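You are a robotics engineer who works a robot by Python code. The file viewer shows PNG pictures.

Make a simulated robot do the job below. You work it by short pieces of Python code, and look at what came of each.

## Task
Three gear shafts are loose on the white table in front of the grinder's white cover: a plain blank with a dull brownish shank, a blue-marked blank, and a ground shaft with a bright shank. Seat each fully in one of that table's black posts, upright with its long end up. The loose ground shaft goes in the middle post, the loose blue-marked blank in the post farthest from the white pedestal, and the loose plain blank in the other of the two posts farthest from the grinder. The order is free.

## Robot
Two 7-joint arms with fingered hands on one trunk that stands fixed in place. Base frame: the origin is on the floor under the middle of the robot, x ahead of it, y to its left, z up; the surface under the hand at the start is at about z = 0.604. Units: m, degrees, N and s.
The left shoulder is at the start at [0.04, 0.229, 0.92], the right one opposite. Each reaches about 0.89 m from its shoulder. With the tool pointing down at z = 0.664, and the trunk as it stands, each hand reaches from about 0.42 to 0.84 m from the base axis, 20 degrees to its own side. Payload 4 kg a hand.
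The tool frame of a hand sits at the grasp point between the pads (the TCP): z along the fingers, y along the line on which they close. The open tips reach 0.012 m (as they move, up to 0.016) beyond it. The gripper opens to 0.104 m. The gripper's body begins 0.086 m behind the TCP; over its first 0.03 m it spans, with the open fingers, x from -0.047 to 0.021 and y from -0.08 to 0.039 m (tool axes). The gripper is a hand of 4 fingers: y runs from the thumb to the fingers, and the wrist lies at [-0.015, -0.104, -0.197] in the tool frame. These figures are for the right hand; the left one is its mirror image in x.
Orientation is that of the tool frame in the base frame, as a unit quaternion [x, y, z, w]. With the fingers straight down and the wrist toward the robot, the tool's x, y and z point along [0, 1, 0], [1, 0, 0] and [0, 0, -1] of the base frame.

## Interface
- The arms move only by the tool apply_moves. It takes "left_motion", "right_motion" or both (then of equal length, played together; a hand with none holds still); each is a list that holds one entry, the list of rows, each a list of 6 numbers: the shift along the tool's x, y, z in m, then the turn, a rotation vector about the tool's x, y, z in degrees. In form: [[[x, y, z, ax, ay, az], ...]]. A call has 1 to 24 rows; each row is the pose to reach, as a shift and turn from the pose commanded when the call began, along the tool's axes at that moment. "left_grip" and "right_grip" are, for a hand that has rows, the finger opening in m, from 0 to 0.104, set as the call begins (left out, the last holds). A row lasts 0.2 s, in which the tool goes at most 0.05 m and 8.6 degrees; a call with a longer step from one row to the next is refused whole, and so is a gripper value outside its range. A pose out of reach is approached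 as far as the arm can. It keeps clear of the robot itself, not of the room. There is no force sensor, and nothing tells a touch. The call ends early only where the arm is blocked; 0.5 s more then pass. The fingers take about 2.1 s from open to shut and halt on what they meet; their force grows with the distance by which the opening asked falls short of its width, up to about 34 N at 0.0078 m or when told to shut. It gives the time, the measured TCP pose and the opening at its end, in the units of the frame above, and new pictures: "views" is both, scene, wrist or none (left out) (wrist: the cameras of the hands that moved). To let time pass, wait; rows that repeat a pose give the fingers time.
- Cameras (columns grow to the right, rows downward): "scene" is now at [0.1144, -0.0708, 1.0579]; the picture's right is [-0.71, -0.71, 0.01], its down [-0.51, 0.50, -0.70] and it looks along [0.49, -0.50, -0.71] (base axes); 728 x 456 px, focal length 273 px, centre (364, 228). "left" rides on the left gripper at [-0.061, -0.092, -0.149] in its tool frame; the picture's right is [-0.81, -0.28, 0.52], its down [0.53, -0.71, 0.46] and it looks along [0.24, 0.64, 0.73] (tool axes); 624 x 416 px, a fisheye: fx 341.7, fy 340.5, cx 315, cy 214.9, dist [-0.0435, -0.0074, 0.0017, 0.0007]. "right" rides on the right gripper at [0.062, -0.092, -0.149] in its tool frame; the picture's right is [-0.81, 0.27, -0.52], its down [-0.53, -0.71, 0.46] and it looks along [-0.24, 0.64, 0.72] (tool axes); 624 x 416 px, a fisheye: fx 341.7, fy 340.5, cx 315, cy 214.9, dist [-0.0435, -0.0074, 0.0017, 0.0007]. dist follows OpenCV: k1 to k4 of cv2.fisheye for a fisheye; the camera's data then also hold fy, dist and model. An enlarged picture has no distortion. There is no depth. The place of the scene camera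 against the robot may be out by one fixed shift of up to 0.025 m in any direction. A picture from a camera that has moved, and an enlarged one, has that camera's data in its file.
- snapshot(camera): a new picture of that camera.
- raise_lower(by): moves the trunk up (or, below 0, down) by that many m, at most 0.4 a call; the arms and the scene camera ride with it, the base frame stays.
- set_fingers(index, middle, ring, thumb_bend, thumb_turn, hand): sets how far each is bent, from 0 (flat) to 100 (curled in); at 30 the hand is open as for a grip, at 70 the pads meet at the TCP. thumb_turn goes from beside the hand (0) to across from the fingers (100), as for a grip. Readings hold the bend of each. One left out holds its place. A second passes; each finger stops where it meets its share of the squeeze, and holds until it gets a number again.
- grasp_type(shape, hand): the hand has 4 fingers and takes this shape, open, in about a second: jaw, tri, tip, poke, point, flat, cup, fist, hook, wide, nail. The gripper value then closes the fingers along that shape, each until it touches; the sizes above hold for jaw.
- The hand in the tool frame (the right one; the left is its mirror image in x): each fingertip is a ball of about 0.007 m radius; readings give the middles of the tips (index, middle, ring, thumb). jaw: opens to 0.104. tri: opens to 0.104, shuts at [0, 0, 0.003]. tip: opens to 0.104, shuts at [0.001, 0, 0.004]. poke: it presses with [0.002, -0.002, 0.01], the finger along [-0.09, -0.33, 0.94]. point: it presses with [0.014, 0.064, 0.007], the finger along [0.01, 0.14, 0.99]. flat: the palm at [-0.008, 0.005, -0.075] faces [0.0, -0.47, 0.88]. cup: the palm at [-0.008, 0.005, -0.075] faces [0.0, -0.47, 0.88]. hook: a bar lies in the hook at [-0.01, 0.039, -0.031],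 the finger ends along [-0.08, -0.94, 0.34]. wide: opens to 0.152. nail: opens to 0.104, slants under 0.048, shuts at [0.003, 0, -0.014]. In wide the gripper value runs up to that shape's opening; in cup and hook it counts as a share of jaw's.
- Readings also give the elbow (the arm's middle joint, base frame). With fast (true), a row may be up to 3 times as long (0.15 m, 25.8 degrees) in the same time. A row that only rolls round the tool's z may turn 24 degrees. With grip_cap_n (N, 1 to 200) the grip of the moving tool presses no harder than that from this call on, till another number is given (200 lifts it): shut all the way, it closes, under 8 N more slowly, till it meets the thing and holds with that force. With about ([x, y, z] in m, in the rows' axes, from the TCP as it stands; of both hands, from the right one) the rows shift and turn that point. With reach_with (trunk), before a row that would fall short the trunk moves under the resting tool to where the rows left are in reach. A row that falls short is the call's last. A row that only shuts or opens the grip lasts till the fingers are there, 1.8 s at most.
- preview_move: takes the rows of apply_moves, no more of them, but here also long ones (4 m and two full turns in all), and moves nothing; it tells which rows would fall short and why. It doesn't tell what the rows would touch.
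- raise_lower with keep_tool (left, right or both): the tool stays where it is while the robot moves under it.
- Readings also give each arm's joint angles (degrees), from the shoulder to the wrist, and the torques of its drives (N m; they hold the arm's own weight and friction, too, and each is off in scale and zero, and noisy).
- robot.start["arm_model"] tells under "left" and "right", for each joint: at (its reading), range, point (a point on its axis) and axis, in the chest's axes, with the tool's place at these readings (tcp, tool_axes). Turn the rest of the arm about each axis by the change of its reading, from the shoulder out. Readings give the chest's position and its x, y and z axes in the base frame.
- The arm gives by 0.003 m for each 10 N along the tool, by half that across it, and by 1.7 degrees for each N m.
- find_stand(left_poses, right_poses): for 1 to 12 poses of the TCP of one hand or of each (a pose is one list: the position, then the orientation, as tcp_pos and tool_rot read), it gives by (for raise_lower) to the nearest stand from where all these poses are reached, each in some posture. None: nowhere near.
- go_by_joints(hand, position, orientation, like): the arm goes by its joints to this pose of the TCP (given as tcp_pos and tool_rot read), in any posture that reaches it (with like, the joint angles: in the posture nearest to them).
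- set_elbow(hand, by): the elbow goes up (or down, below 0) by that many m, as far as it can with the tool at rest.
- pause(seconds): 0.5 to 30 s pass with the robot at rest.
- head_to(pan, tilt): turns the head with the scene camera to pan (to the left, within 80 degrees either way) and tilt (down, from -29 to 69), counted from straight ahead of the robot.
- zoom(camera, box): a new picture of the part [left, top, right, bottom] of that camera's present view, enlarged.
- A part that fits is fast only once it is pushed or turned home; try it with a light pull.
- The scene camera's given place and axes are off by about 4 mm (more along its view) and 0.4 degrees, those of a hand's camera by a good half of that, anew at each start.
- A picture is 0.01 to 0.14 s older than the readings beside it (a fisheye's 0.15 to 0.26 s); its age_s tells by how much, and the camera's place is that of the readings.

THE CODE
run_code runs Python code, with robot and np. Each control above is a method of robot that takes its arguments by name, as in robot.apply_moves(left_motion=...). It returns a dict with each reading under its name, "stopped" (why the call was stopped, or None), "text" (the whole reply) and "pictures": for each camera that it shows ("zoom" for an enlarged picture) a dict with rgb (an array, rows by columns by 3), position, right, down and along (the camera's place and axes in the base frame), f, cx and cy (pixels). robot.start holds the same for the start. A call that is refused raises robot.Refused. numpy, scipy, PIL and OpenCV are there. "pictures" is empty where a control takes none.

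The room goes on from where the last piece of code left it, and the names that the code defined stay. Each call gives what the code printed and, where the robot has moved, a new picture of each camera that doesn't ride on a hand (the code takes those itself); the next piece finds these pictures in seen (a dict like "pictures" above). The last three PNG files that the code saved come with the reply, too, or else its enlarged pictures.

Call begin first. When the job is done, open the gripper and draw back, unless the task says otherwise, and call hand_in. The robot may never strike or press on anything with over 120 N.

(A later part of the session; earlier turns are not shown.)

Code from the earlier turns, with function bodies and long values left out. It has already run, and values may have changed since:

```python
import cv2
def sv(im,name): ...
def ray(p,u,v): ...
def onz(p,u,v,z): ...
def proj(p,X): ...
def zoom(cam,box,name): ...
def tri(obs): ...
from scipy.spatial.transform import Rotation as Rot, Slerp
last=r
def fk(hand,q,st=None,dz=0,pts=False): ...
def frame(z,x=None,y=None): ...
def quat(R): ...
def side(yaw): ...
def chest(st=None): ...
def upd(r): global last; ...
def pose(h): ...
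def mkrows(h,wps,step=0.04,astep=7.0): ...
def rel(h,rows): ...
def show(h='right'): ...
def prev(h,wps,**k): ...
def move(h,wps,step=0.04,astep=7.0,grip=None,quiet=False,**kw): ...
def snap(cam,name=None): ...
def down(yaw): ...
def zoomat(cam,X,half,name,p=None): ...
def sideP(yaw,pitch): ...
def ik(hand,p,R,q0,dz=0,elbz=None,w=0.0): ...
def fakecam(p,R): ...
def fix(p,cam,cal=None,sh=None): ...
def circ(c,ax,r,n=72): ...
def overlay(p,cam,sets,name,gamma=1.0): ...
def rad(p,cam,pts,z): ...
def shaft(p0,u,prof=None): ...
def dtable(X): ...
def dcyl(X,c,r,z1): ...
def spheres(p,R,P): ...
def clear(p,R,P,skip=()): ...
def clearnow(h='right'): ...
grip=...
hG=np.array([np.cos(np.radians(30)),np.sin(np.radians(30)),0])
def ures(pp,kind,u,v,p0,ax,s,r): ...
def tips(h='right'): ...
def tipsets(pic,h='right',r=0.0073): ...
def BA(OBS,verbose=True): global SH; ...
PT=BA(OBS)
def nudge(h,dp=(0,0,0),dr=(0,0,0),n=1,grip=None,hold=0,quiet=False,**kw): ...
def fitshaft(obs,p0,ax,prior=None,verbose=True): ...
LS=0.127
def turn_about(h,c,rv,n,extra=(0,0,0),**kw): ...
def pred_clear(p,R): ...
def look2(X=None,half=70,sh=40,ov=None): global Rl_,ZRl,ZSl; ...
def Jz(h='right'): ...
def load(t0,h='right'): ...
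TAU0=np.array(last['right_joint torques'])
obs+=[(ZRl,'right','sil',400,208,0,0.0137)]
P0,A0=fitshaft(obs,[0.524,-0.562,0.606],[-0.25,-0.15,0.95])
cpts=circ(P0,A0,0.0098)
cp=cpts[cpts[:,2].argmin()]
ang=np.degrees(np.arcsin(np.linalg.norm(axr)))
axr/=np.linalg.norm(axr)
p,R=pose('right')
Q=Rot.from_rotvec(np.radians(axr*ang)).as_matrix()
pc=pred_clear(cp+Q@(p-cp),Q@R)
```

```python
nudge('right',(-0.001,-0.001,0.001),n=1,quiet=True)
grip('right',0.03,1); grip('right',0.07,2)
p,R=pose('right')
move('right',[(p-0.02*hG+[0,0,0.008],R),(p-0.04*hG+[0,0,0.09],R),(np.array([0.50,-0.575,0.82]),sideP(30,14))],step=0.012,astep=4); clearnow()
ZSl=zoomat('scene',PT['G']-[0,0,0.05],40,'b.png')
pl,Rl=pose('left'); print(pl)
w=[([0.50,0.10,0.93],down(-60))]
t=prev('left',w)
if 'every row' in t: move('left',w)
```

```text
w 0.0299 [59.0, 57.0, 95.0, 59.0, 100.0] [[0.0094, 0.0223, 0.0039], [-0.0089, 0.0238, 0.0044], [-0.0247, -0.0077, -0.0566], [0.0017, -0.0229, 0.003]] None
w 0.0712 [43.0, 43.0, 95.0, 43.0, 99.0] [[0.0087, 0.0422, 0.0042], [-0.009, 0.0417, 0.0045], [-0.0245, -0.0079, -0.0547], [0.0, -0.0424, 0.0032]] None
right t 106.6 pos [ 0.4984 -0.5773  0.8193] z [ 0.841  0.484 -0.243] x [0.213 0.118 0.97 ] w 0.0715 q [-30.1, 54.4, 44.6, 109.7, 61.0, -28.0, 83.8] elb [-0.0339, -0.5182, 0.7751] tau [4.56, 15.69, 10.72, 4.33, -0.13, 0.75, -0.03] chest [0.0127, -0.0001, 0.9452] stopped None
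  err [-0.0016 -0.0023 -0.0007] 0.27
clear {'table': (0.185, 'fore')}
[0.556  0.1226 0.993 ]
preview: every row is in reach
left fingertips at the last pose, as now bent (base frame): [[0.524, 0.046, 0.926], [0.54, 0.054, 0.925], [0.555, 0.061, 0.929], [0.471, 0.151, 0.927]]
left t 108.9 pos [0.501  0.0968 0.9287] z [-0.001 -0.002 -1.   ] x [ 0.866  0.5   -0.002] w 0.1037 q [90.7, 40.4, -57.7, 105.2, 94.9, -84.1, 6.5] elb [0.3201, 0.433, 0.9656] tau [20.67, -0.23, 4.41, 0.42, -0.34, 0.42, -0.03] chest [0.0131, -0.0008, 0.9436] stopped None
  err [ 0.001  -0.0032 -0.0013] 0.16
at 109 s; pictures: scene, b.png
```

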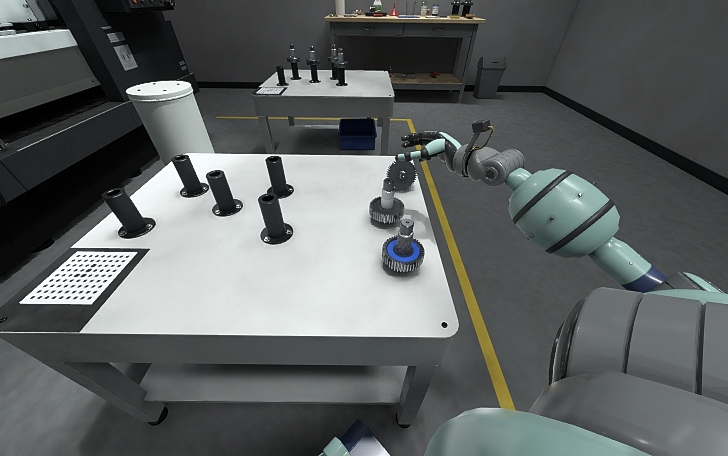

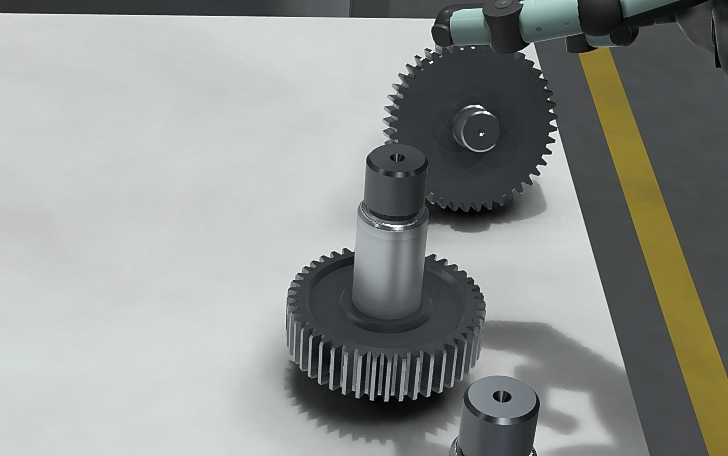

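```python
move('left',[([0.50,0.10,1.0],down(-65))])
upd(robot.head_to(pan=15,tilt=10))
def handpic(label):
    p,R=pose('left')
    Z=zoomat('scene',p+R@np.array([0,0,-0.04]),62,'t.png'); pp=fix(Z,'scene')
    # resample onto tool plane x=-0.008
    ys=np.arange(-0.09,0.11,0.0005); zs=np.arange(-0.12,0.03,0.0005)
    Y,Zz=np.meshgrid(ys,zs); X=p+np.stack([np.full(Y.size,-0.008),Y.ravel(),Zz.ravel()],1)@R.T
    uv=proj(pp,X).astype(np.float32)
    im=cv2.remap(Z['rgb'],uv[:,0].reshape(Y.shape),uv[:,1].reshape(Y.shape),cv2.INTER_LINEAR)
    im=(255*(im/255.)**0.6).astype(np.uint8)
    for y in np.arange(-0.08,0.11,0.02):
        for z in np.arange(-0.12,0.03,0.02):
            cv2.circle(im,(int(round((y+0.09)/0.0005)),int(round((z+0.12)/0.0005))),3 if abs(y)+abs(z)<1e-6 else 1,(255,0,0),-1)
    for t in np.array(last['left_fingertips'])[[0,3]]: cv2.circle(im,(int((t[1]+0.09)/0.0005),int((t[2]+0.12)/0.0005)),14,(255,128,0),1)
    cv2.putText(im,label,(5,15),cv2.FONT_HERSHEY_SIMPLEX,0.5,(255,255,0),1)
    print(label,last['left_gripper_width'],last['left_bend'],last['left_fingertips'])
    return im
def mont(L,name,nc=3):
    while len(L)%nc: L=L+[np.zeros_like(L[0])]
    sv(np.vstack([np.hstack(L[i:i+nc]) for i in range(0,len(L),nc)]),name)
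def gl(g): upd(robot.apply_moves(left_motion=[[[0]*6]*3],left_grip=g))
L=[handpic('jaw open')]
gl(0.03); L.append(handpic('jaw .03'))
upd(robot.grasp_type(shape='hook',hand='left')); upd(robot.pause(seconds=1)); L.append(handpic('hook open'))
gl(0.05); L.append(handpic('hook .05'))
gl(0.0); L.append(handpic('hook 0'))
upd(robot.grasp_type(shape='cup',hand='left')); upd(robot.pause(seconds=1)); L.append(handpic('cup open'))
gl(0.05); L.append(handpic('cup .05'))
gl(0.0); L.append(handpic('cup 0'))
upd(robot.grasp_type(shape='fist',hand='left')); upd(robot.pause(seconds=1)); L.append(handpic('fist'))
mont(L,'a.png')
```

```text
left t 109.8 pos [0.4991 0.1012 1.0002] z [ 0.003  0.005 -1.   ] x [0.908 0.42  0.005] w 0.1037 q [97.6, 35.9, -54.3, 95.8, 101.2, -91.6, 0.5] elb [0.3297, 0.4109, 1.002] tau [20.61, -0.71, 3.21, -0.9, -0.25, 0.32, -0.06] chest [0.0129, -0.0008, 0.9436] stopped None
  err [-0.0009  0.0012  0.0002] 0.37
jaw open 0.1037 [30.0, 30.0, 30.0, 30.0, 97.0] [[-0.0061, 0.058, 0.0033], [0.0112, 0.0589, 0.0045], [0.0276, 0.0599, 0.0002], [0.0005, -0.0589, 0.0024]]
jaw .03 0.0304 [58.0, 59.0, 58.0, 58.0, 100.0] [[-0.0052, 0.0214, 0.0042], [0.0118, 0.0217, 0.0039], [0.027, 0.0232, 0.0005], [-0.0002, -0.0237, 0.0028]]
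hook open 0.0399 [59.0, 52.0, 58.0, 34.0, 13.0] [[-0.0081, 0.0328, -0.0164], [0.0104, 0.0365, -0.0103], [0.0282, 0.0313, -0.0138], [-0.0496, 0.0493, -0.0406]]
hook .05 0.0188 [81.0, 79.0, 80.0, 78.0, 13.0] [[-0.0077, 0.0107, -0.0333], [0.01, 0.0121, -0.0295], [0.0265, 0.0072, -0.0338], [-0.0488, 0.0477, -0.0416]]
hook 0 0.0 [100.0, 100.0, 98.0, 82.0, 13.0] [[-0.0078, 0.0029, -0.0593], [0.0097, 0.0021, -0.0578], [0.0269, 0.0002, -0.0601], [-0.0389, 0.052, -0.0427]]
cup open 0.0597 [0.0, 0.0, 0.0, 75.0, 24.0] [[-0.0197, 0.0989, -0.0285], [0.0086, 0.1102, -0.0238], [0.0375, 0.1009, -0.0289], [-0.0537, 0.0404, -0.0351]]
cup .05 0.0277 [12.0, 9.0, 11.0, 77.0, 25.0] [[-0.0179, 0.0826, -0.0132], [0.0095, 0.0928, -0.0068], [0.0363, 0.085, -0.0117], [-0.0528, 0.0414, -0.0351]]
cup 0 0.0 [60.0, 52.0, 61.0, 77.0, 21.0] [[-0.0092, 0.0242, -0.0001], [0.0094, 0.0283, 0.0063], [0.03, 0.0201, 0.0003], [-0.0545, 0.04, -0.0347]]
fist 0.096 [100.0, 100.0, 100.0, 86.0, 85.0] [[-0.0066, -0.0048, -0.0581], [0.0098, -0.0075, -0.0568], [0.0251, -0.0104, -0.0628], [-0.0203, 0.0189, -0.0197]]
at 128 s; pictures: scene, t.png, a.png
```

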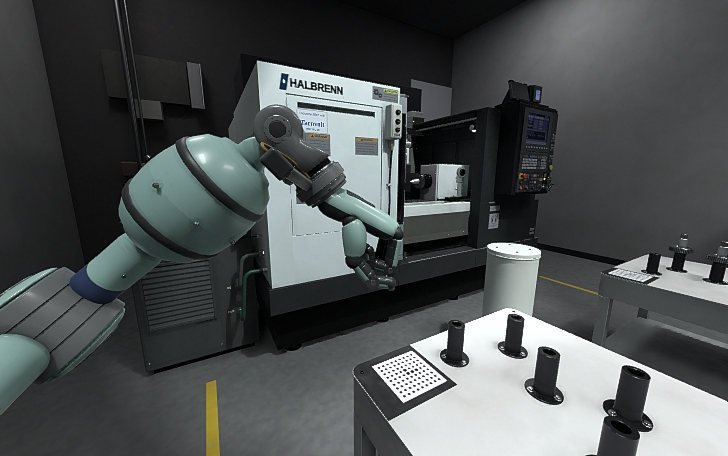

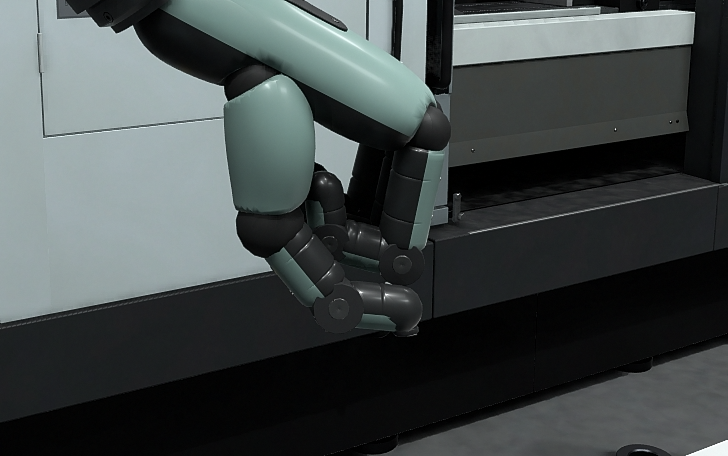

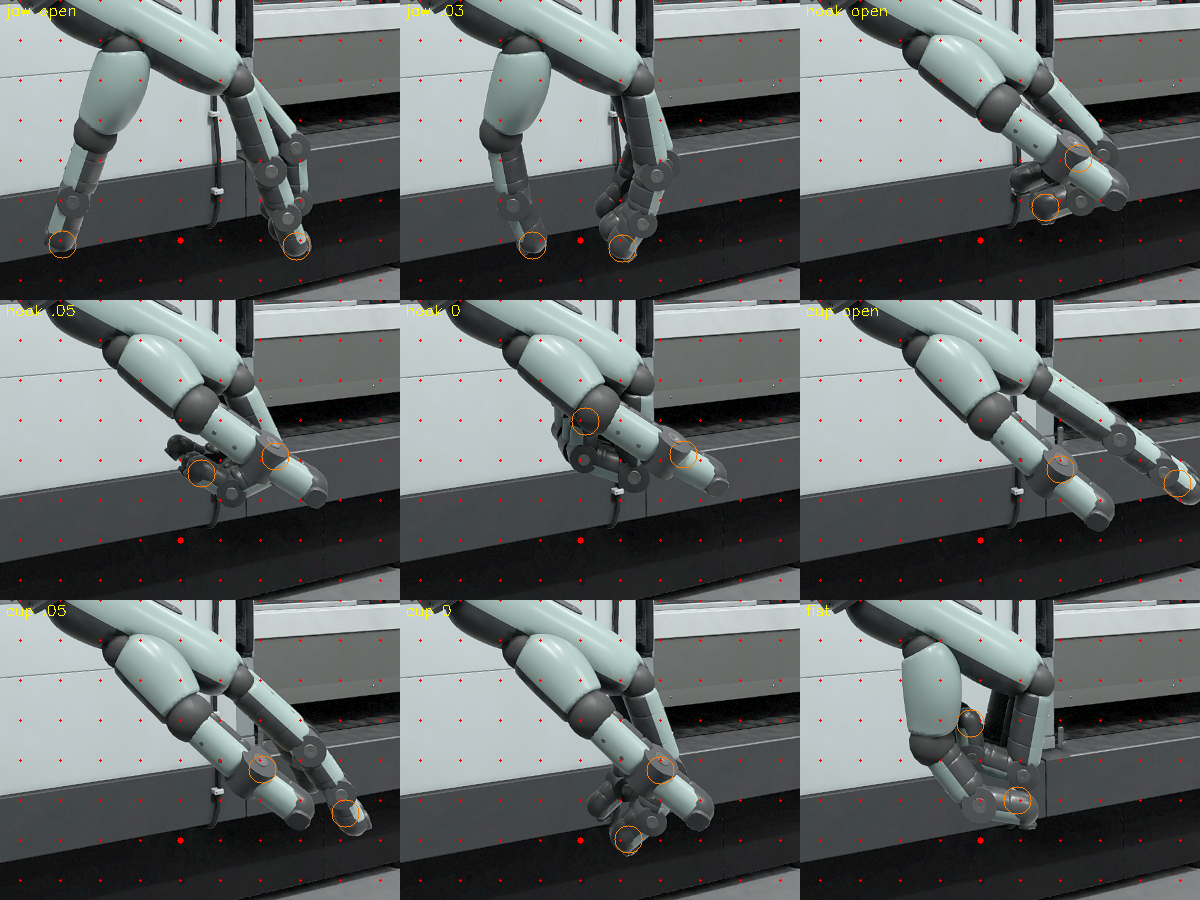

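```python
def sf(h,**k):
    upd(robot.set_fingers(hand=h,**k))
upd(robot.grasp_type(shape='jaw',hand='left')); upd(robot.pause(seconds=1))
L=[]
sf('left',index=40,middle=40,ring=40)
for b,tn in [(75,100),(88,100),(100,100),(100,80),(100,60),(70,70)]:
    sf('left',thumb_bend=b,thumb_turn=tn); upd(robot.pause(seconds=0.7)); L.append(handpic(f'th {b} {tn}'))
sf('left',thumb_bend=30,thumb_turn=100)
for b in (70,78,86):
    sf('left',index=b,middle=b,ring=b); upd(robot.pause(seconds=0.7)); L.append(handpic(f'f {b}'))
mont(L,'a.png')
```

```text
th 75 100 0.0401 [31.0, 40.0, 40.0, 77.0, 100.0] [[-0.0064, 0.056, 0.0043], [0.011, 0.0464, 0.004], [0.0279, 0.0467, 0.0018], [-0.0019, 0.0007, -0.0002]]
th 88 100 0.0286 [31.0, 40.0, 40.0, 100.0, 63.0] [[-0.0064, 0.0557, 0.0033], [0.011, 0.0464, 0.004], [0.0279, 0.0467, 0.0018], [-0.0212, 0.0177, -0.0119]]
th 100 100 0.0375 [31.0, 40.0, 40.0, 100.0, 37.0] [[-0.0064, 0.0565, 0.003], [0.011, 0.0464, 0.004], [0.0279, 0.0467, 0.0018], [-0.0299, 0.0378, -0.039]]
th 100 80 0.038 [31.0, 40.0, 40.0, 100.0, 37.0] [[-0.0064, 0.0565, 0.003], [0.011, 0.0464, 0.004], [0.0279, 0.0467, 0.0018], [-0.0299, 0.0378, -0.039]]
th 100 60 0.0347 [40.0, 40.0, 40.0, 100.0, 37.0] [[-0.0061, 0.0459, 0.0047], [0.011, 0.0464, 0.004], [0.0279, 0.0467, 0.0018], [-0.0303, 0.038, -0.0386]]
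th 70 70 0.0605 [40.0, 40.0, 40.0, 79.0, 37.0] [[-0.0061, 0.0459, 0.0047], [0.011, 0.0464, 0.004], [0.0279, 0.0467, 0.0018], [-0.0566, -0.0075, -0.0115]]
f 70 0.0515 [70.0, 70.0, 70.0, 35.0, 98.0] [[-0.0069, 0.0077, 0.003], [0.0111, 0.0067, 0.0038], [0.0277, 0.0087, -0.0003], [-0.0002, -0.0583, 0.001]]
f 78 0.0367 [78.0, 78.0, 78.0, 36.0, 100.0] [[-0.0052, -0.009, -0.0098], [0.0094, -0.0068, -0.0113], [0.0258, -0.0093, -0.0152], [-0.0002, -0.0583, 0.001]]
f 86 0.0373 [86.0, 86.0, 86.0, 35.0, 100.0] [[-0.0049, -0.0161, -0.028], [0.0098, -0.0133, -0.0299], [0.0239, -0.0163, -0.034], [-0.0002, -0.0583, 0.001]]
at 149 s; pictures: scene, t.png, a.png
```

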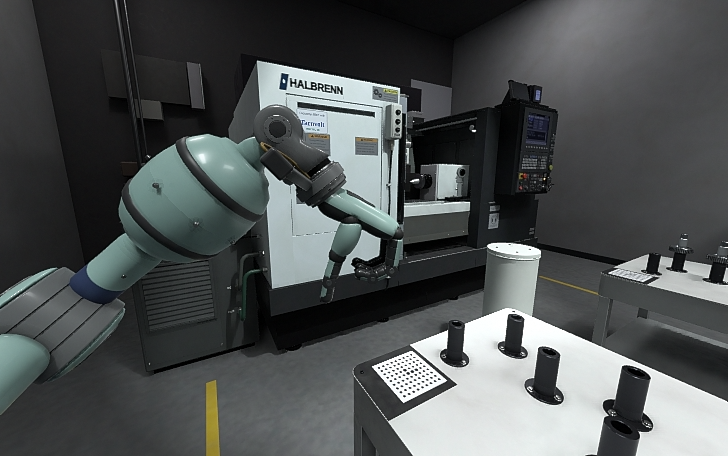

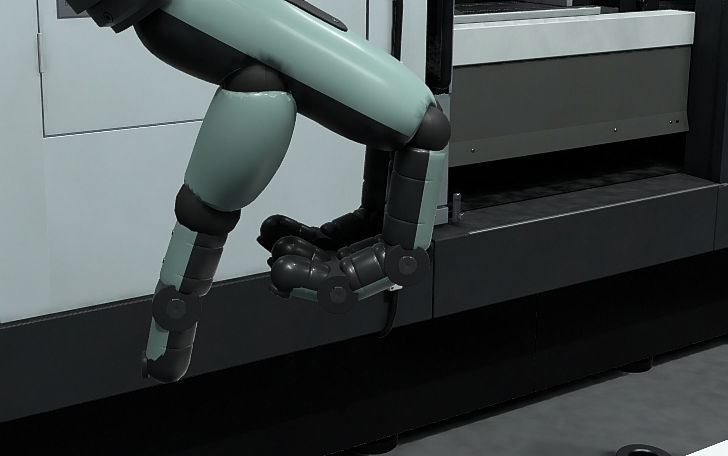

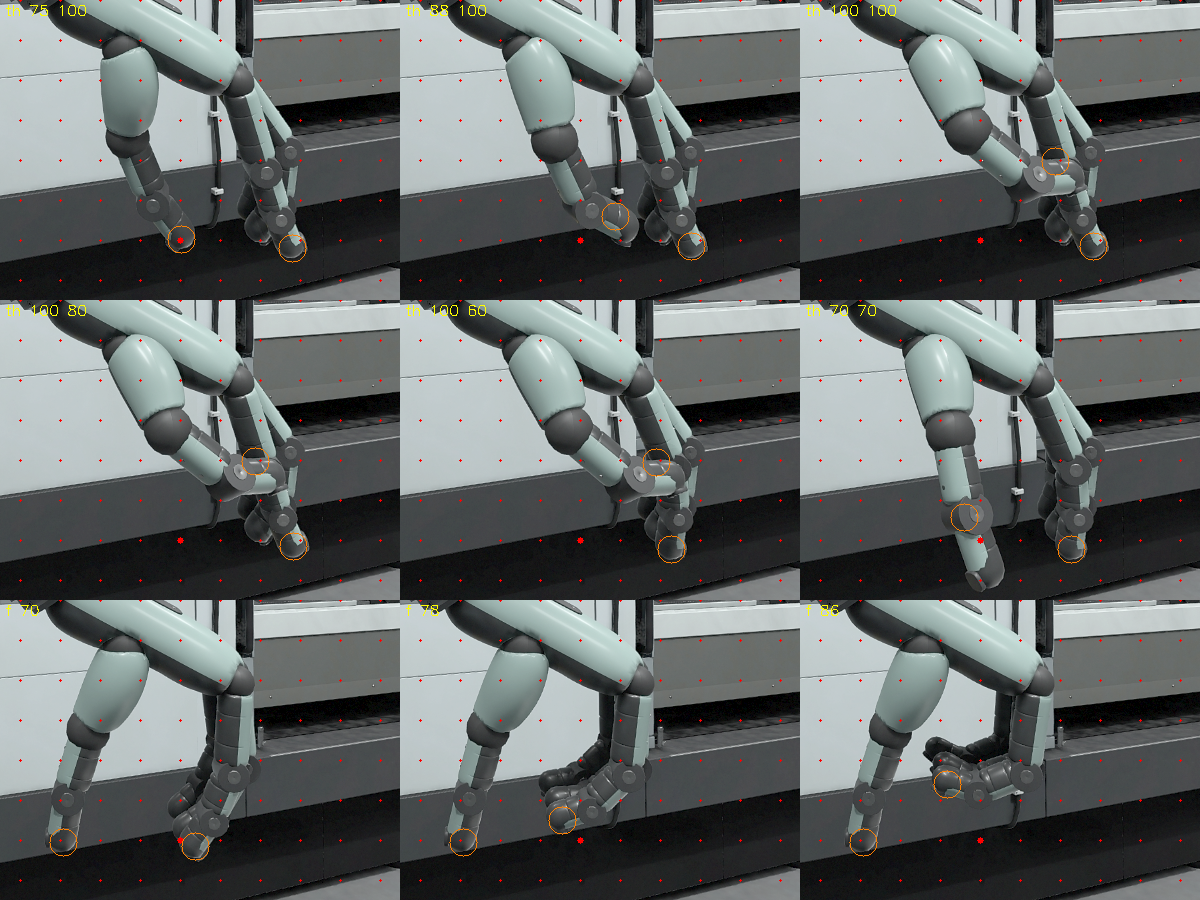

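```python
upd(robot.grasp_type(shape='jaw',hand='left'))
upd(robot.head_to(pan=-45,tilt=40))
upd(robot.grasp_type(shape='hook',hand='right')); upd(robot.pause(seconds=1.0)); print(last['right_fingertips'])
for q4 in (2,10,20,25,30,40,50):
    q=np.array(last['right_joint angles']);q[3]=q4;P=fk('right',q,pts=True)[2];print(q4,np.linalg.norm(P[5]-P[1]).round(4),end='; ')
print()
Gxy=np.array([0.5235,-0.5595,0])
def hookpose(xy,z,yaw,c,pitch=0):
    R=sideP(yaw,pitch); p=np.array([xy[0],xy[1],z])-R@np.array([0,c[0],c[1]]); return p,R
for yaw in (35,45,55):
    print(yaw,pred_clear(*hookpose(Gxy,0.703,yaw,(0.015,-0.051))),pred_clear(*hookpose(Gxy,0.703,yaw,(0.003,-0.042))))
w=[hookpose(Gxy,0.81,48,(0.003,-0.042))]
t=prev('right',w+[hookpose(Gxy,0.703,48,(0.003,-0.042)),hookpose(Gxy,0.703,48,(0.015,-0.051))])
if 'every row' in t:
    move('right',w); clearnow()
    look2(pose('right')[0]-[0.03,0.03,0.04],half=110,sh=55); sv(Rl_['rgb'],'c.png')
```

```text
[[0.0075, 0.0333, -0.0164], [-0.0109, 0.0369, -0.0099], [-0.0292, 0.0312, -0.0162], [0.0492, 0.0477, -0.0419]]
2 0.6611; 10 0.6629; 20 0.6607; 25 0.6577; 30 0.6534; 40 0.6412; 50 0.6241; 
35 {'table': (0.03, 'fore'), 'blue': (0.002, 'hand')} {'table': (0.03, 'fore'), 'blue': (0.014, 'hand')}
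45 {'table': (0.031, 'fore'), 'blue': (0.021, 'hand')} {'table': (0.034, 'fore'), 'blue': (0.034, 'hand')}
55 {'table': (0.034, 'hand'), 'blue': (0.041, 'hand')} {'table': (0.034, 'hand'), 'blue': (0.055, 'hand')}
preview: every row is in reach
right fingertips at the last pose, as now bent (base frame): [[0.562, -0.545, 0.71], [0.569, -0.543, 0.691], [0.561, -0.543, 0.674], [0.556, -0.574, 0.751]]
right t 155.2 pos [ 0.5516 -0.5258  0.8077] z [0.668 0.744 0.   ] x [-0.005  0.004  1.   ] w 0.0398 q [-8.2, 50.3, 27.1, 93.8, 113.2, -28.8, 30.4] elb [0.0376, -0.5027, 0.7368] tau [7.09, 16.52, 9.44, 5.26, 0.36, 0.34, -0.19] chest [0.0125, 0.0002, 0.9447] stopped None
  err [ 0.0022  0.0005 -0.0023] 0.37
clear {'table': (0.117, 'fore'), 'blue': (0.08, 'hand')}
at 156 s; pictures: scene, a.png, b.png, c.png
```

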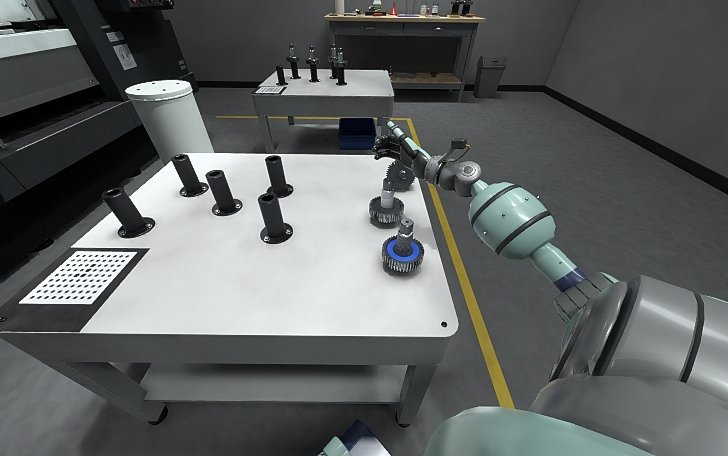

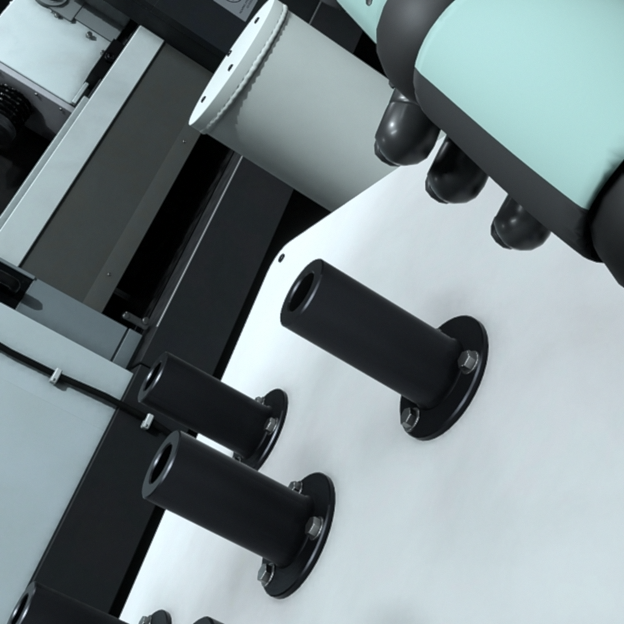

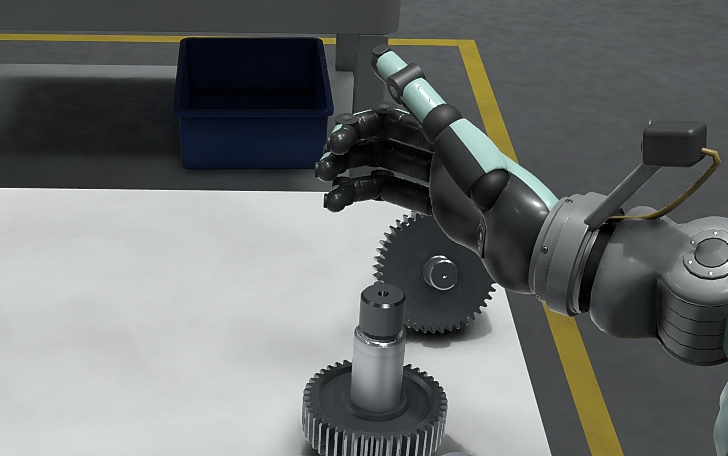

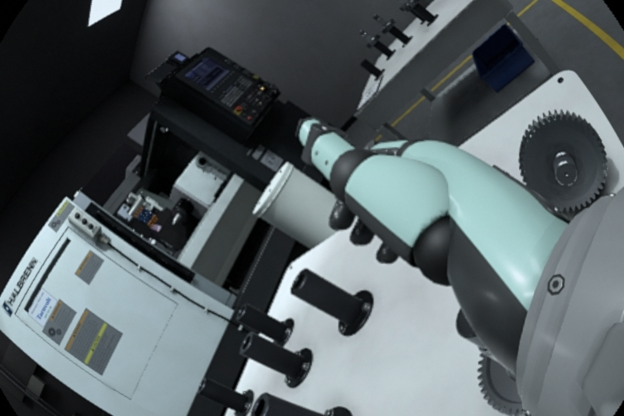

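```python
p,R=pose('right')
for nm,a,b in [('thMCP',(441,120),(347,172)),('thBase',(490,188),(433,255)),('thIP',(405,80),(315,140))]:
    X,res=tri([(fix(ZSl,'scene'),*a),(fix(Rl_,'right'),*b)]); print(nm,(R.T@(X-p)).round(3),res)
print(onz(fix(ZSl,'scene'),383,293,0.7298))
w=[([0.60,-0.12,0.90],down(-80))]
t=prev('left',w)
if 'every row' in t:
    move('left',w)
    Ll=snap('left','a.png'); ZLl=zoomat('left',[0.524,-0.56,0.72],60,'b.png',Ll)
```

```text
thMCP [ 0.036  0.002 -0.069] [0.002 0.002]
thBase [ 0.012 -0.032 -0.093] [0.0022 0.0022]
thIP [ 0.048  0.029 -0.052] [0.0022 0.0022]
[ 0.5245706  -0.56250268  0.7298    ]
preview: every row is in reach
left fingertips at the last pose, as now bent (base frame): [[0.604, -0.177, 0.898], [0.621, -0.175, 0.897], [0.637, -0.173, 0.901], [0.59, -0.059, 0.899]]
left t 157.6 pos [ 0.5997 -0.1195  0.902 ] z [-0.002 -0.002 -1.   ] x [ 0.985  0.175 -0.002] w 0.1029 q [94.8, -0.2, -64.6, 53.9, 94.3, -79.5, -25.7] elb [0.382, 0.2032, 0.9892] tau [24.35, -0.18, 3.64, 2.03, -0.21, 0.44, -0.06] chest [0.0123, 0.0014, 0.9476] stopped None
  err [-0.0003  0.0005  0.002 ] 0.19
at 158 s; pictures: scene, a.png, b.png
```

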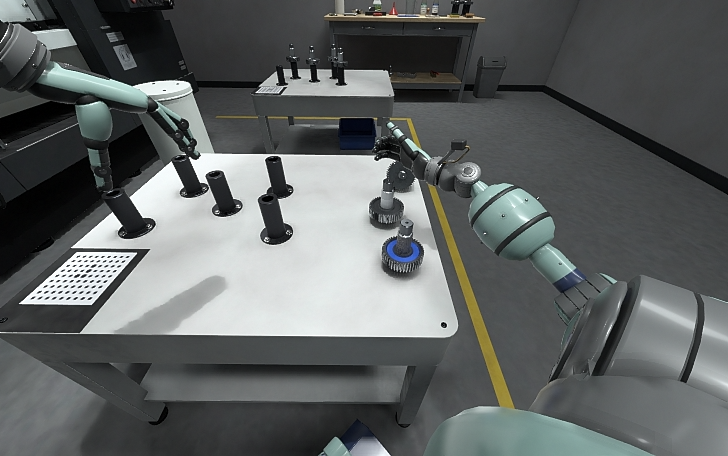

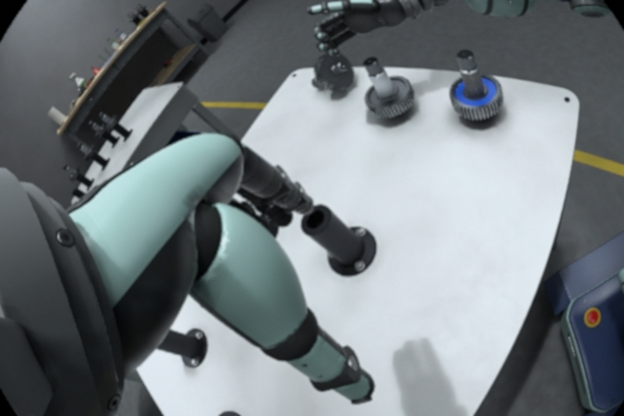

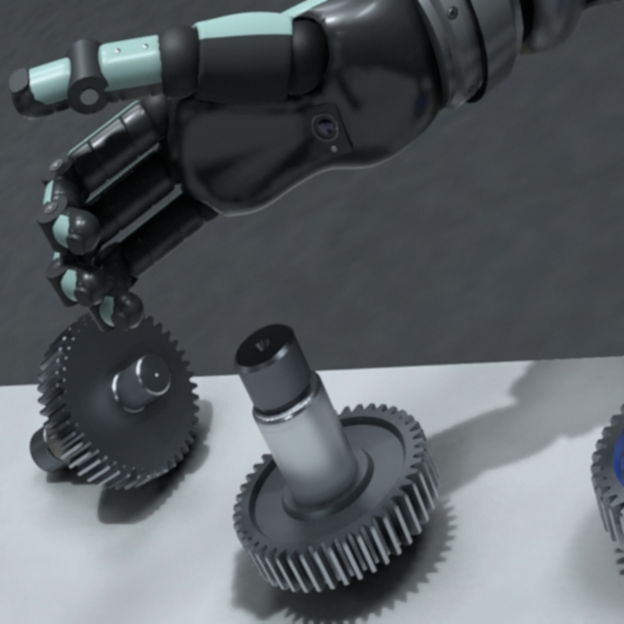

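```python
Gxy=np.array([0.5245,-0.5615,0])
def look3(X,lh=50,sh=42,ov=None,right=False):
    global Ll,ZLl,ZSl,Rl_
    upd(robot.pause(seconds=0.5))
    Ll=snap('left'); ZLl=zoomat('left',X,lh,'a.png',Ll); ZSl=zoomat('scene',X,sh,'b.png')
    if right: Rl_=snap('right','c.png')
    if ov is not None: overlay(ZLl,'left',ov,'a.png'); overlay(ZSl,'scene',ov,'b.png')
move('right',[hookpose(Gxy,0.76,48,(0.003,-0.042))],step=0.015); clearnow()
move('right',[hookpose(Gxy,0.708,48,(0.003,-0.042))],step=0.01); clearnow()
look3(Gxy+[0,0,0.685],right=True)
p,R=pose('right'); print(R.T@(Gxy+[0,0,p[2]]-p))
```

```text
right t 158.8 pos [ 0.5516 -0.527   0.7605] z [0.67  0.742 0.002] x [ 0.002 -0.005  1.   ] w 0.0398 q [-6.3, 44.7, 26.0, 89.3, 115.7, -31.7, 21.5] elb [0.0415, -0.4797, 0.7105] tau [7.44, 16.57, 8.27, 6.52, 0.39, 0.33, -0.17] chest [0.0136, -0.0003, 0.9447] stopped None
  err [0.0012 0.0013 0.0005] 0.34
clear {'table': (0.078, 'fore'), 'blue': (0.066, 'hand')}
right t 160.3 pos [ 0.5489 -0.5278  0.7092] z [0.672 0.741 0.003] x [-0.004 -0.     1.   ] w 0.0398 q [-3.1, 38.0, 26.7, 82.9, 117.0, -36.9, 10.9] elb [0.0541, -0.4525, 0.6815] tau [8.44, 15.76, 6.8, 7.24, 0.46, 0.17, -0.15] chest [0.0136, -0.0003, 0.9447] stopped None
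  err [-0.0015  0.0005  0.0012] 0.32
clear {'table': (0.037, 'fore'), 'blue': (0.044, 'hand')}
[ 0.0001235   0.00462066 -0.04157035]
at 161 s; pictures: scene, a.png, b.png, c.png
```

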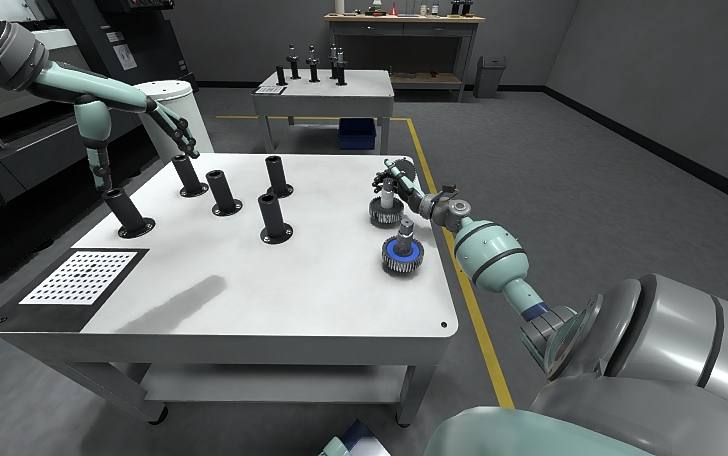

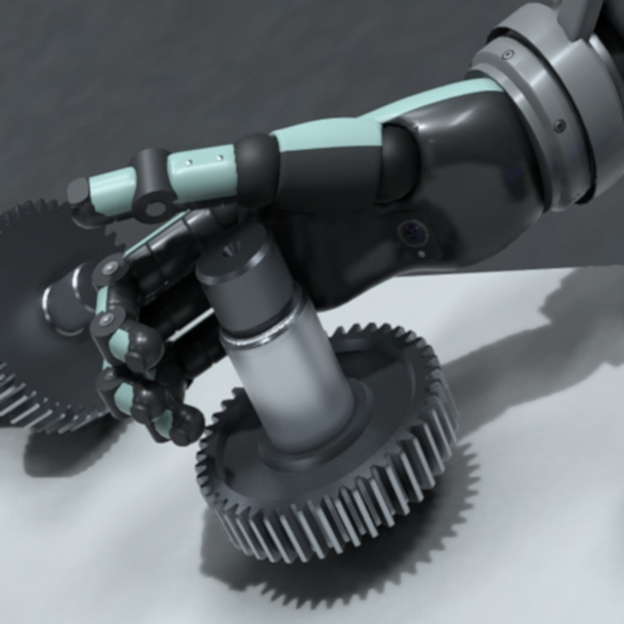

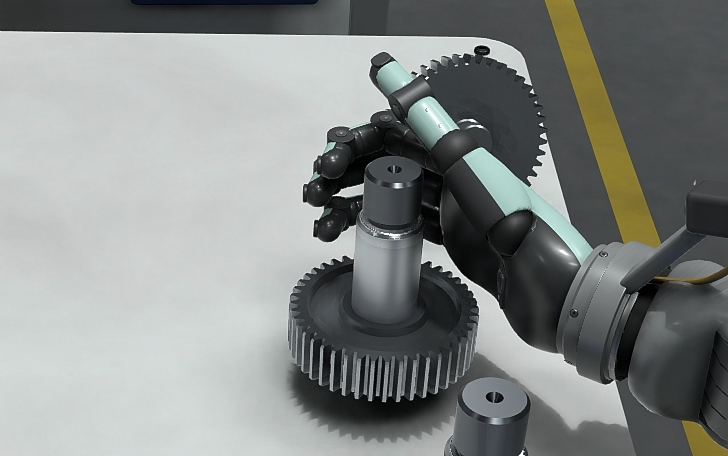

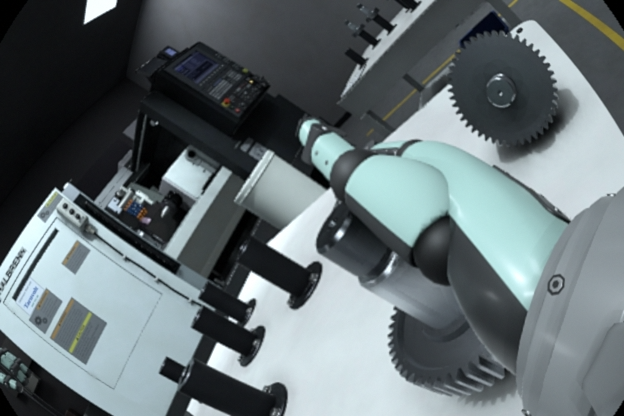

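```python
p,R=pose('right')
nudge('right',-0.009*R[:,1]+0.010*R[:,2]+[0,0,-0.006],n=6,hold=1); clearnow()
look3(Gxy+[0,0,0.685],ov=shaft([*Gxy[:2],0.603],[0,0,1]),right=True)
p,R=pose('right'); print(R.T@(Gxy+[0,0,p[2]]-p)); show()
```

```text
right t 162.5 pos [ 0.5492 -0.5141  0.7013] z [0.672 0.741 0.001] x [-0.002  0.001  1.   ] w 0.0398 q [-3.9, 36.8, 25.9, 84.6, 116.0, -35.5, 11.1] elb [0.0509, -0.4451, 0.6748] tau [8.46, 14.23, 6.82, 6.9, 0.48, -0.01, -0.25] chest [0.0136, -0.0003, 0.9447] stopped None
clear {'table': (0.028, 'fore'), 'blue': (0.028, 'hand')}
[ 0.00013046  0.01326486 -0.05155072]
right t 163.0 pos [ 0.5493 -0.5144  0.7016] z [0.672 0.741 0.003] x [-0.004 -0.     1.   ] w 0.0398 q [-3.8, 36.7, 26.0, 84.6, 116.1, -35.5, 11.0] elb [0.0507, -0.4449, 0.6751] tau [8.61, 14.44, 6.77, 7.52, 0.5, 0.02, -0.23] chest [0.0136, -0.0004, 0.9447] stopped None
at 163 s; pictures: scene, c.png, a.png, b.png
```

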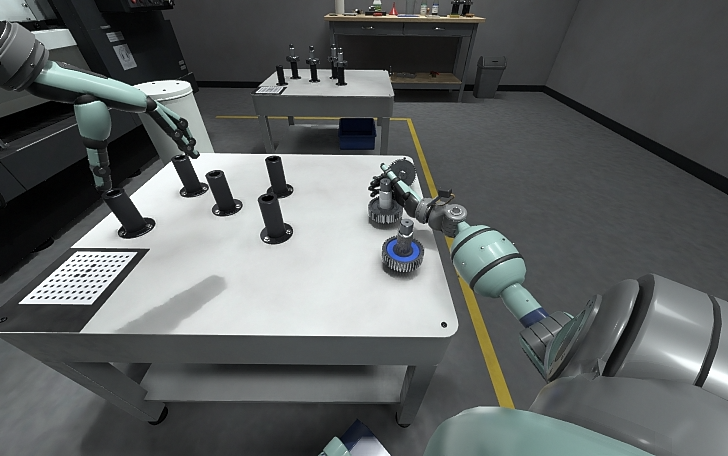

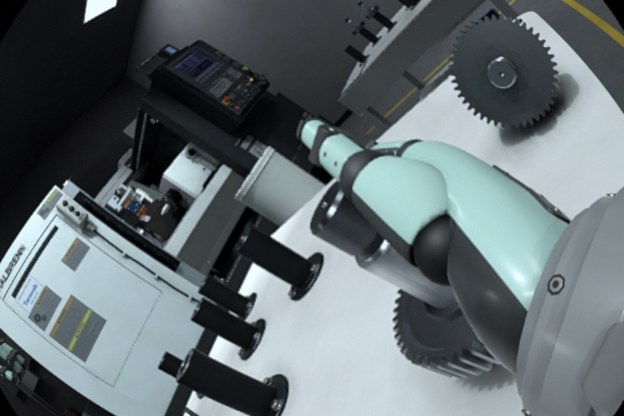

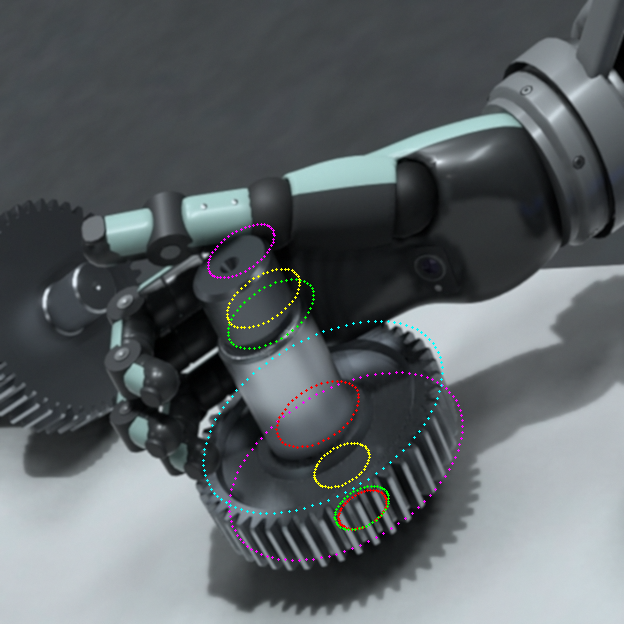

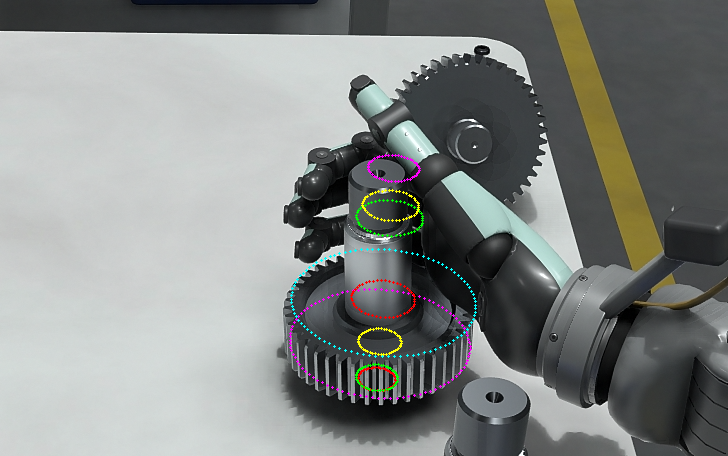

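```python
nudge('right',(0,-0.005,0.001),n=4,hold=1)
look3(Gxy+[0,0,0.685],ov=shaft([*Gxy[:2],0.603],[0,0,1])); sv(ZSl['rgb'],'c.png')
overlay(ZSl,'scene',shaft([*Gxy[:2],0.603],[0,0,1]),'c.png')
grip('right',0.06,3)
look3(Gxy+[0,0,0.685],ov=shaft([*Gxy[:2],0.603],[0,0,1])); show()
```

```text
right t 165.0 pos [ 0.5493 -0.5185  0.7029] z [0.672 0.741 0.003] x [-0.004 -0.     1.   ] w 0.0398 q [-3.5, 36.9, 26.3, 83.9, 116.4, -36.2, 10.7] elb [0.0501, -0.4438, 0.6764] tau [8.86, 14.84, 6.38, 7.49, 0.52, -0.01, -0.31] chest [0.0136, -0.0004, 0.9447] stopped None
w 0.0224 [79.0, 78.0, 77.0, 75.0, 13.0] [[0.0074, 0.0122, -0.0307], [-0.0097, 0.013, -0.027], [-0.0271, 0.011, -0.0294], [0.0489, 0.0476, -0.0401]] None
right t 167.5 pos [ 0.5493 -0.5182  0.7021] z [0.669 0.743 0.007] x [-0.008 -0.002  1.   ] w 0.0224 q [-3.2, 36.8, 26.3, 83.7, 116.5, -36.3, 10.6] elb [0.0507, -0.4444, 0.6763] tau [6.65, 15.47, 6.84, 6.44, 0.26, 0.08, -0.29] chest [0.0137, -0.0002, 0.9447] stopped None
at 168 s; pictures: scene, c.png, a.png, b.png
```

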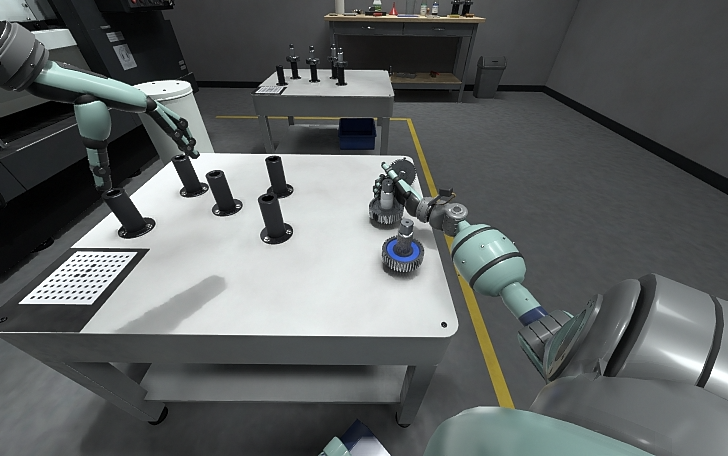

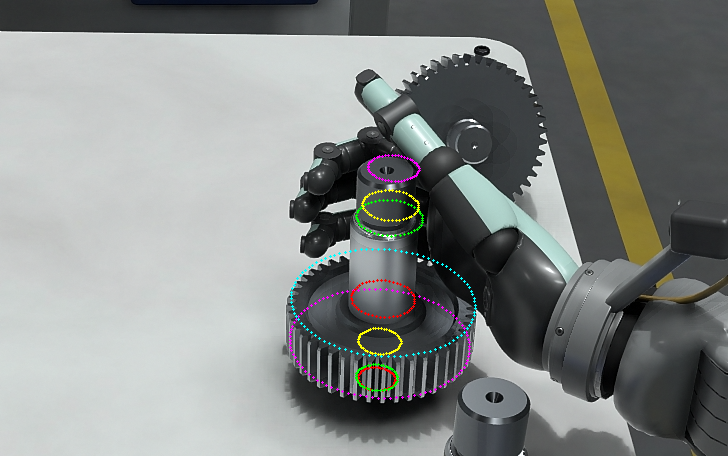

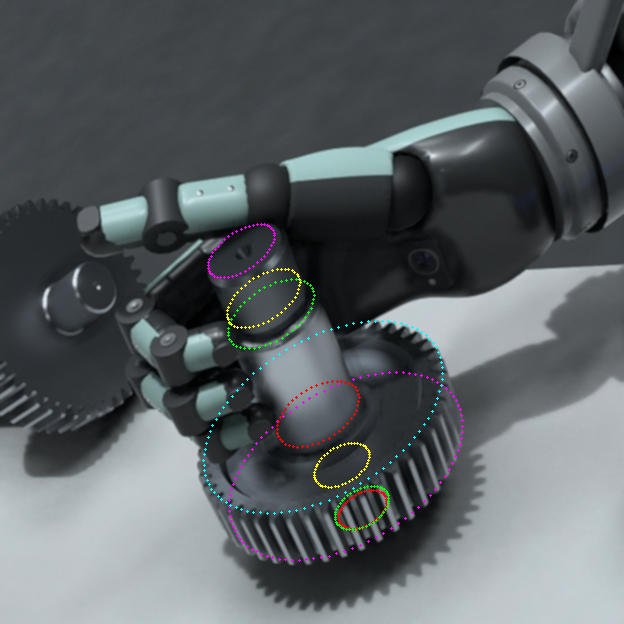

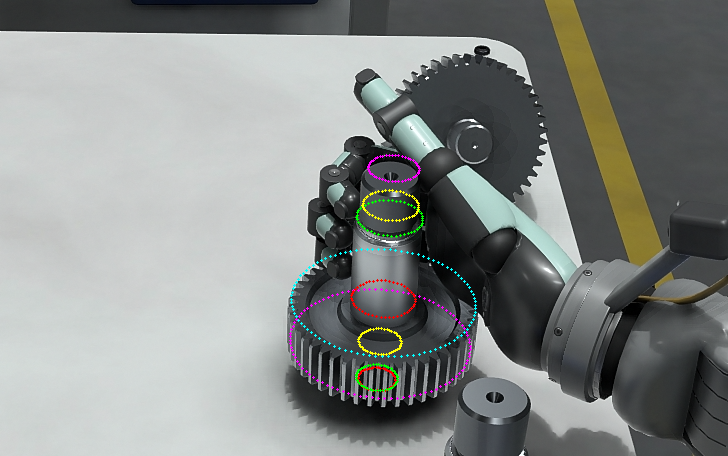

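```python
print(tri([(fix(ZLl,'left'),246,254),(fix(ZSl,'scene'),391,177)]))
grip('right',0.104,3)
p,R=pose('right')
nudge('right',0.005*R[:,1]-0.000*R[:,2],n=3,hold=1)
look3(Gxy+[0,0,0.685],right=True)
```

```text
(array([ 0.5232, -0.5591,  0.7284]), array([0.0012, 0.0012]))
w 0.0396 [60.0, 53.0, 58.0, 77.0, 13.0] [[0.0081, 0.0331, -0.017], [-0.0096, 0.036, -0.0109], [-0.0278, 0.0308, -0.0167], [0.0489, 0.0492, -0.0425]] None
right t 170.1 pos [ 0.5539 -0.5223  0.7027] z [0.672 0.741 0.003] x [-0.004 -0.     1.   ] w 0.0396 q [-2.3, 37.1, 26.0, 82.6, 116.4, -36.6, 10.3] elb [0.0552, -0.449, 0.6793] tau [8.94, 14.61, 5.79, 7.23, 0.43, 0.04, -0.22] chest [0.0135, -0.0003, 0.9447] stopped None
at 171 s; pictures: scene, a.png, b.png, c.png
```

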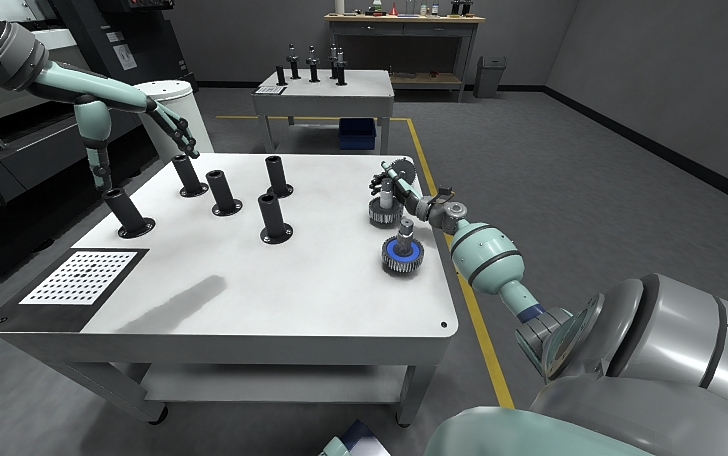

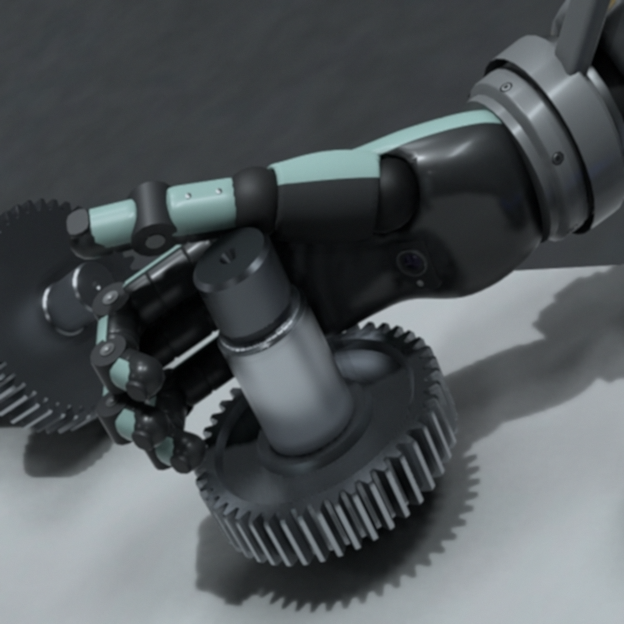

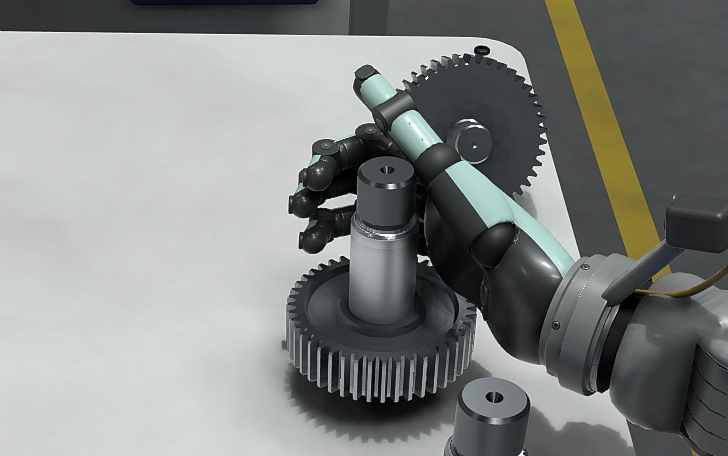

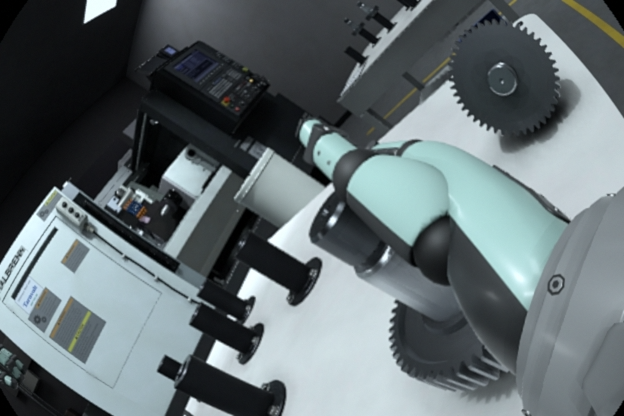

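```python
p,R=pose('right')
move('right',[(p+0.006*R[:,1]-0.010*R[:,2],R),(p+0.006*R[:,1]-0.010*R[:,2]+[0,0,0.11],R)],step=0.012)
upd(robot.grasp_type(shape='jaw',hand='right')); upd(robot.pause(seconds=1.0)); print(last['right_fingertips'])
look3(Gxy+[0,0,0.70])
```

```text
right t 174.0 pos [ 0.5518 -0.5359  0.8139] z [0.672 0.741 0.003] x [-0.004 -0.     1.   ] w 0.0396 q [-7.3, 50.7, 27.8, 92.4, 113.2, -30.3, 30.6] elb [0.0384, -0.5029, 0.7355] tau [7.46, 17.12, 9.92, 5.92, 0.25, 0.47, -0.12] chest [0.0127, 0.0004, 0.9437] stopped None
  err [ 0.0002 -0.0023  0.0012] 0.0
[[0.0061, 0.0591, 0.0035], [-0.0111, 0.0589, 0.0037], [-0.0281, 0.0602, 0.0001], [-0.0004, -0.0601, 0.0017]]
at 177 s; pictures: scene, a.png, b.png
```

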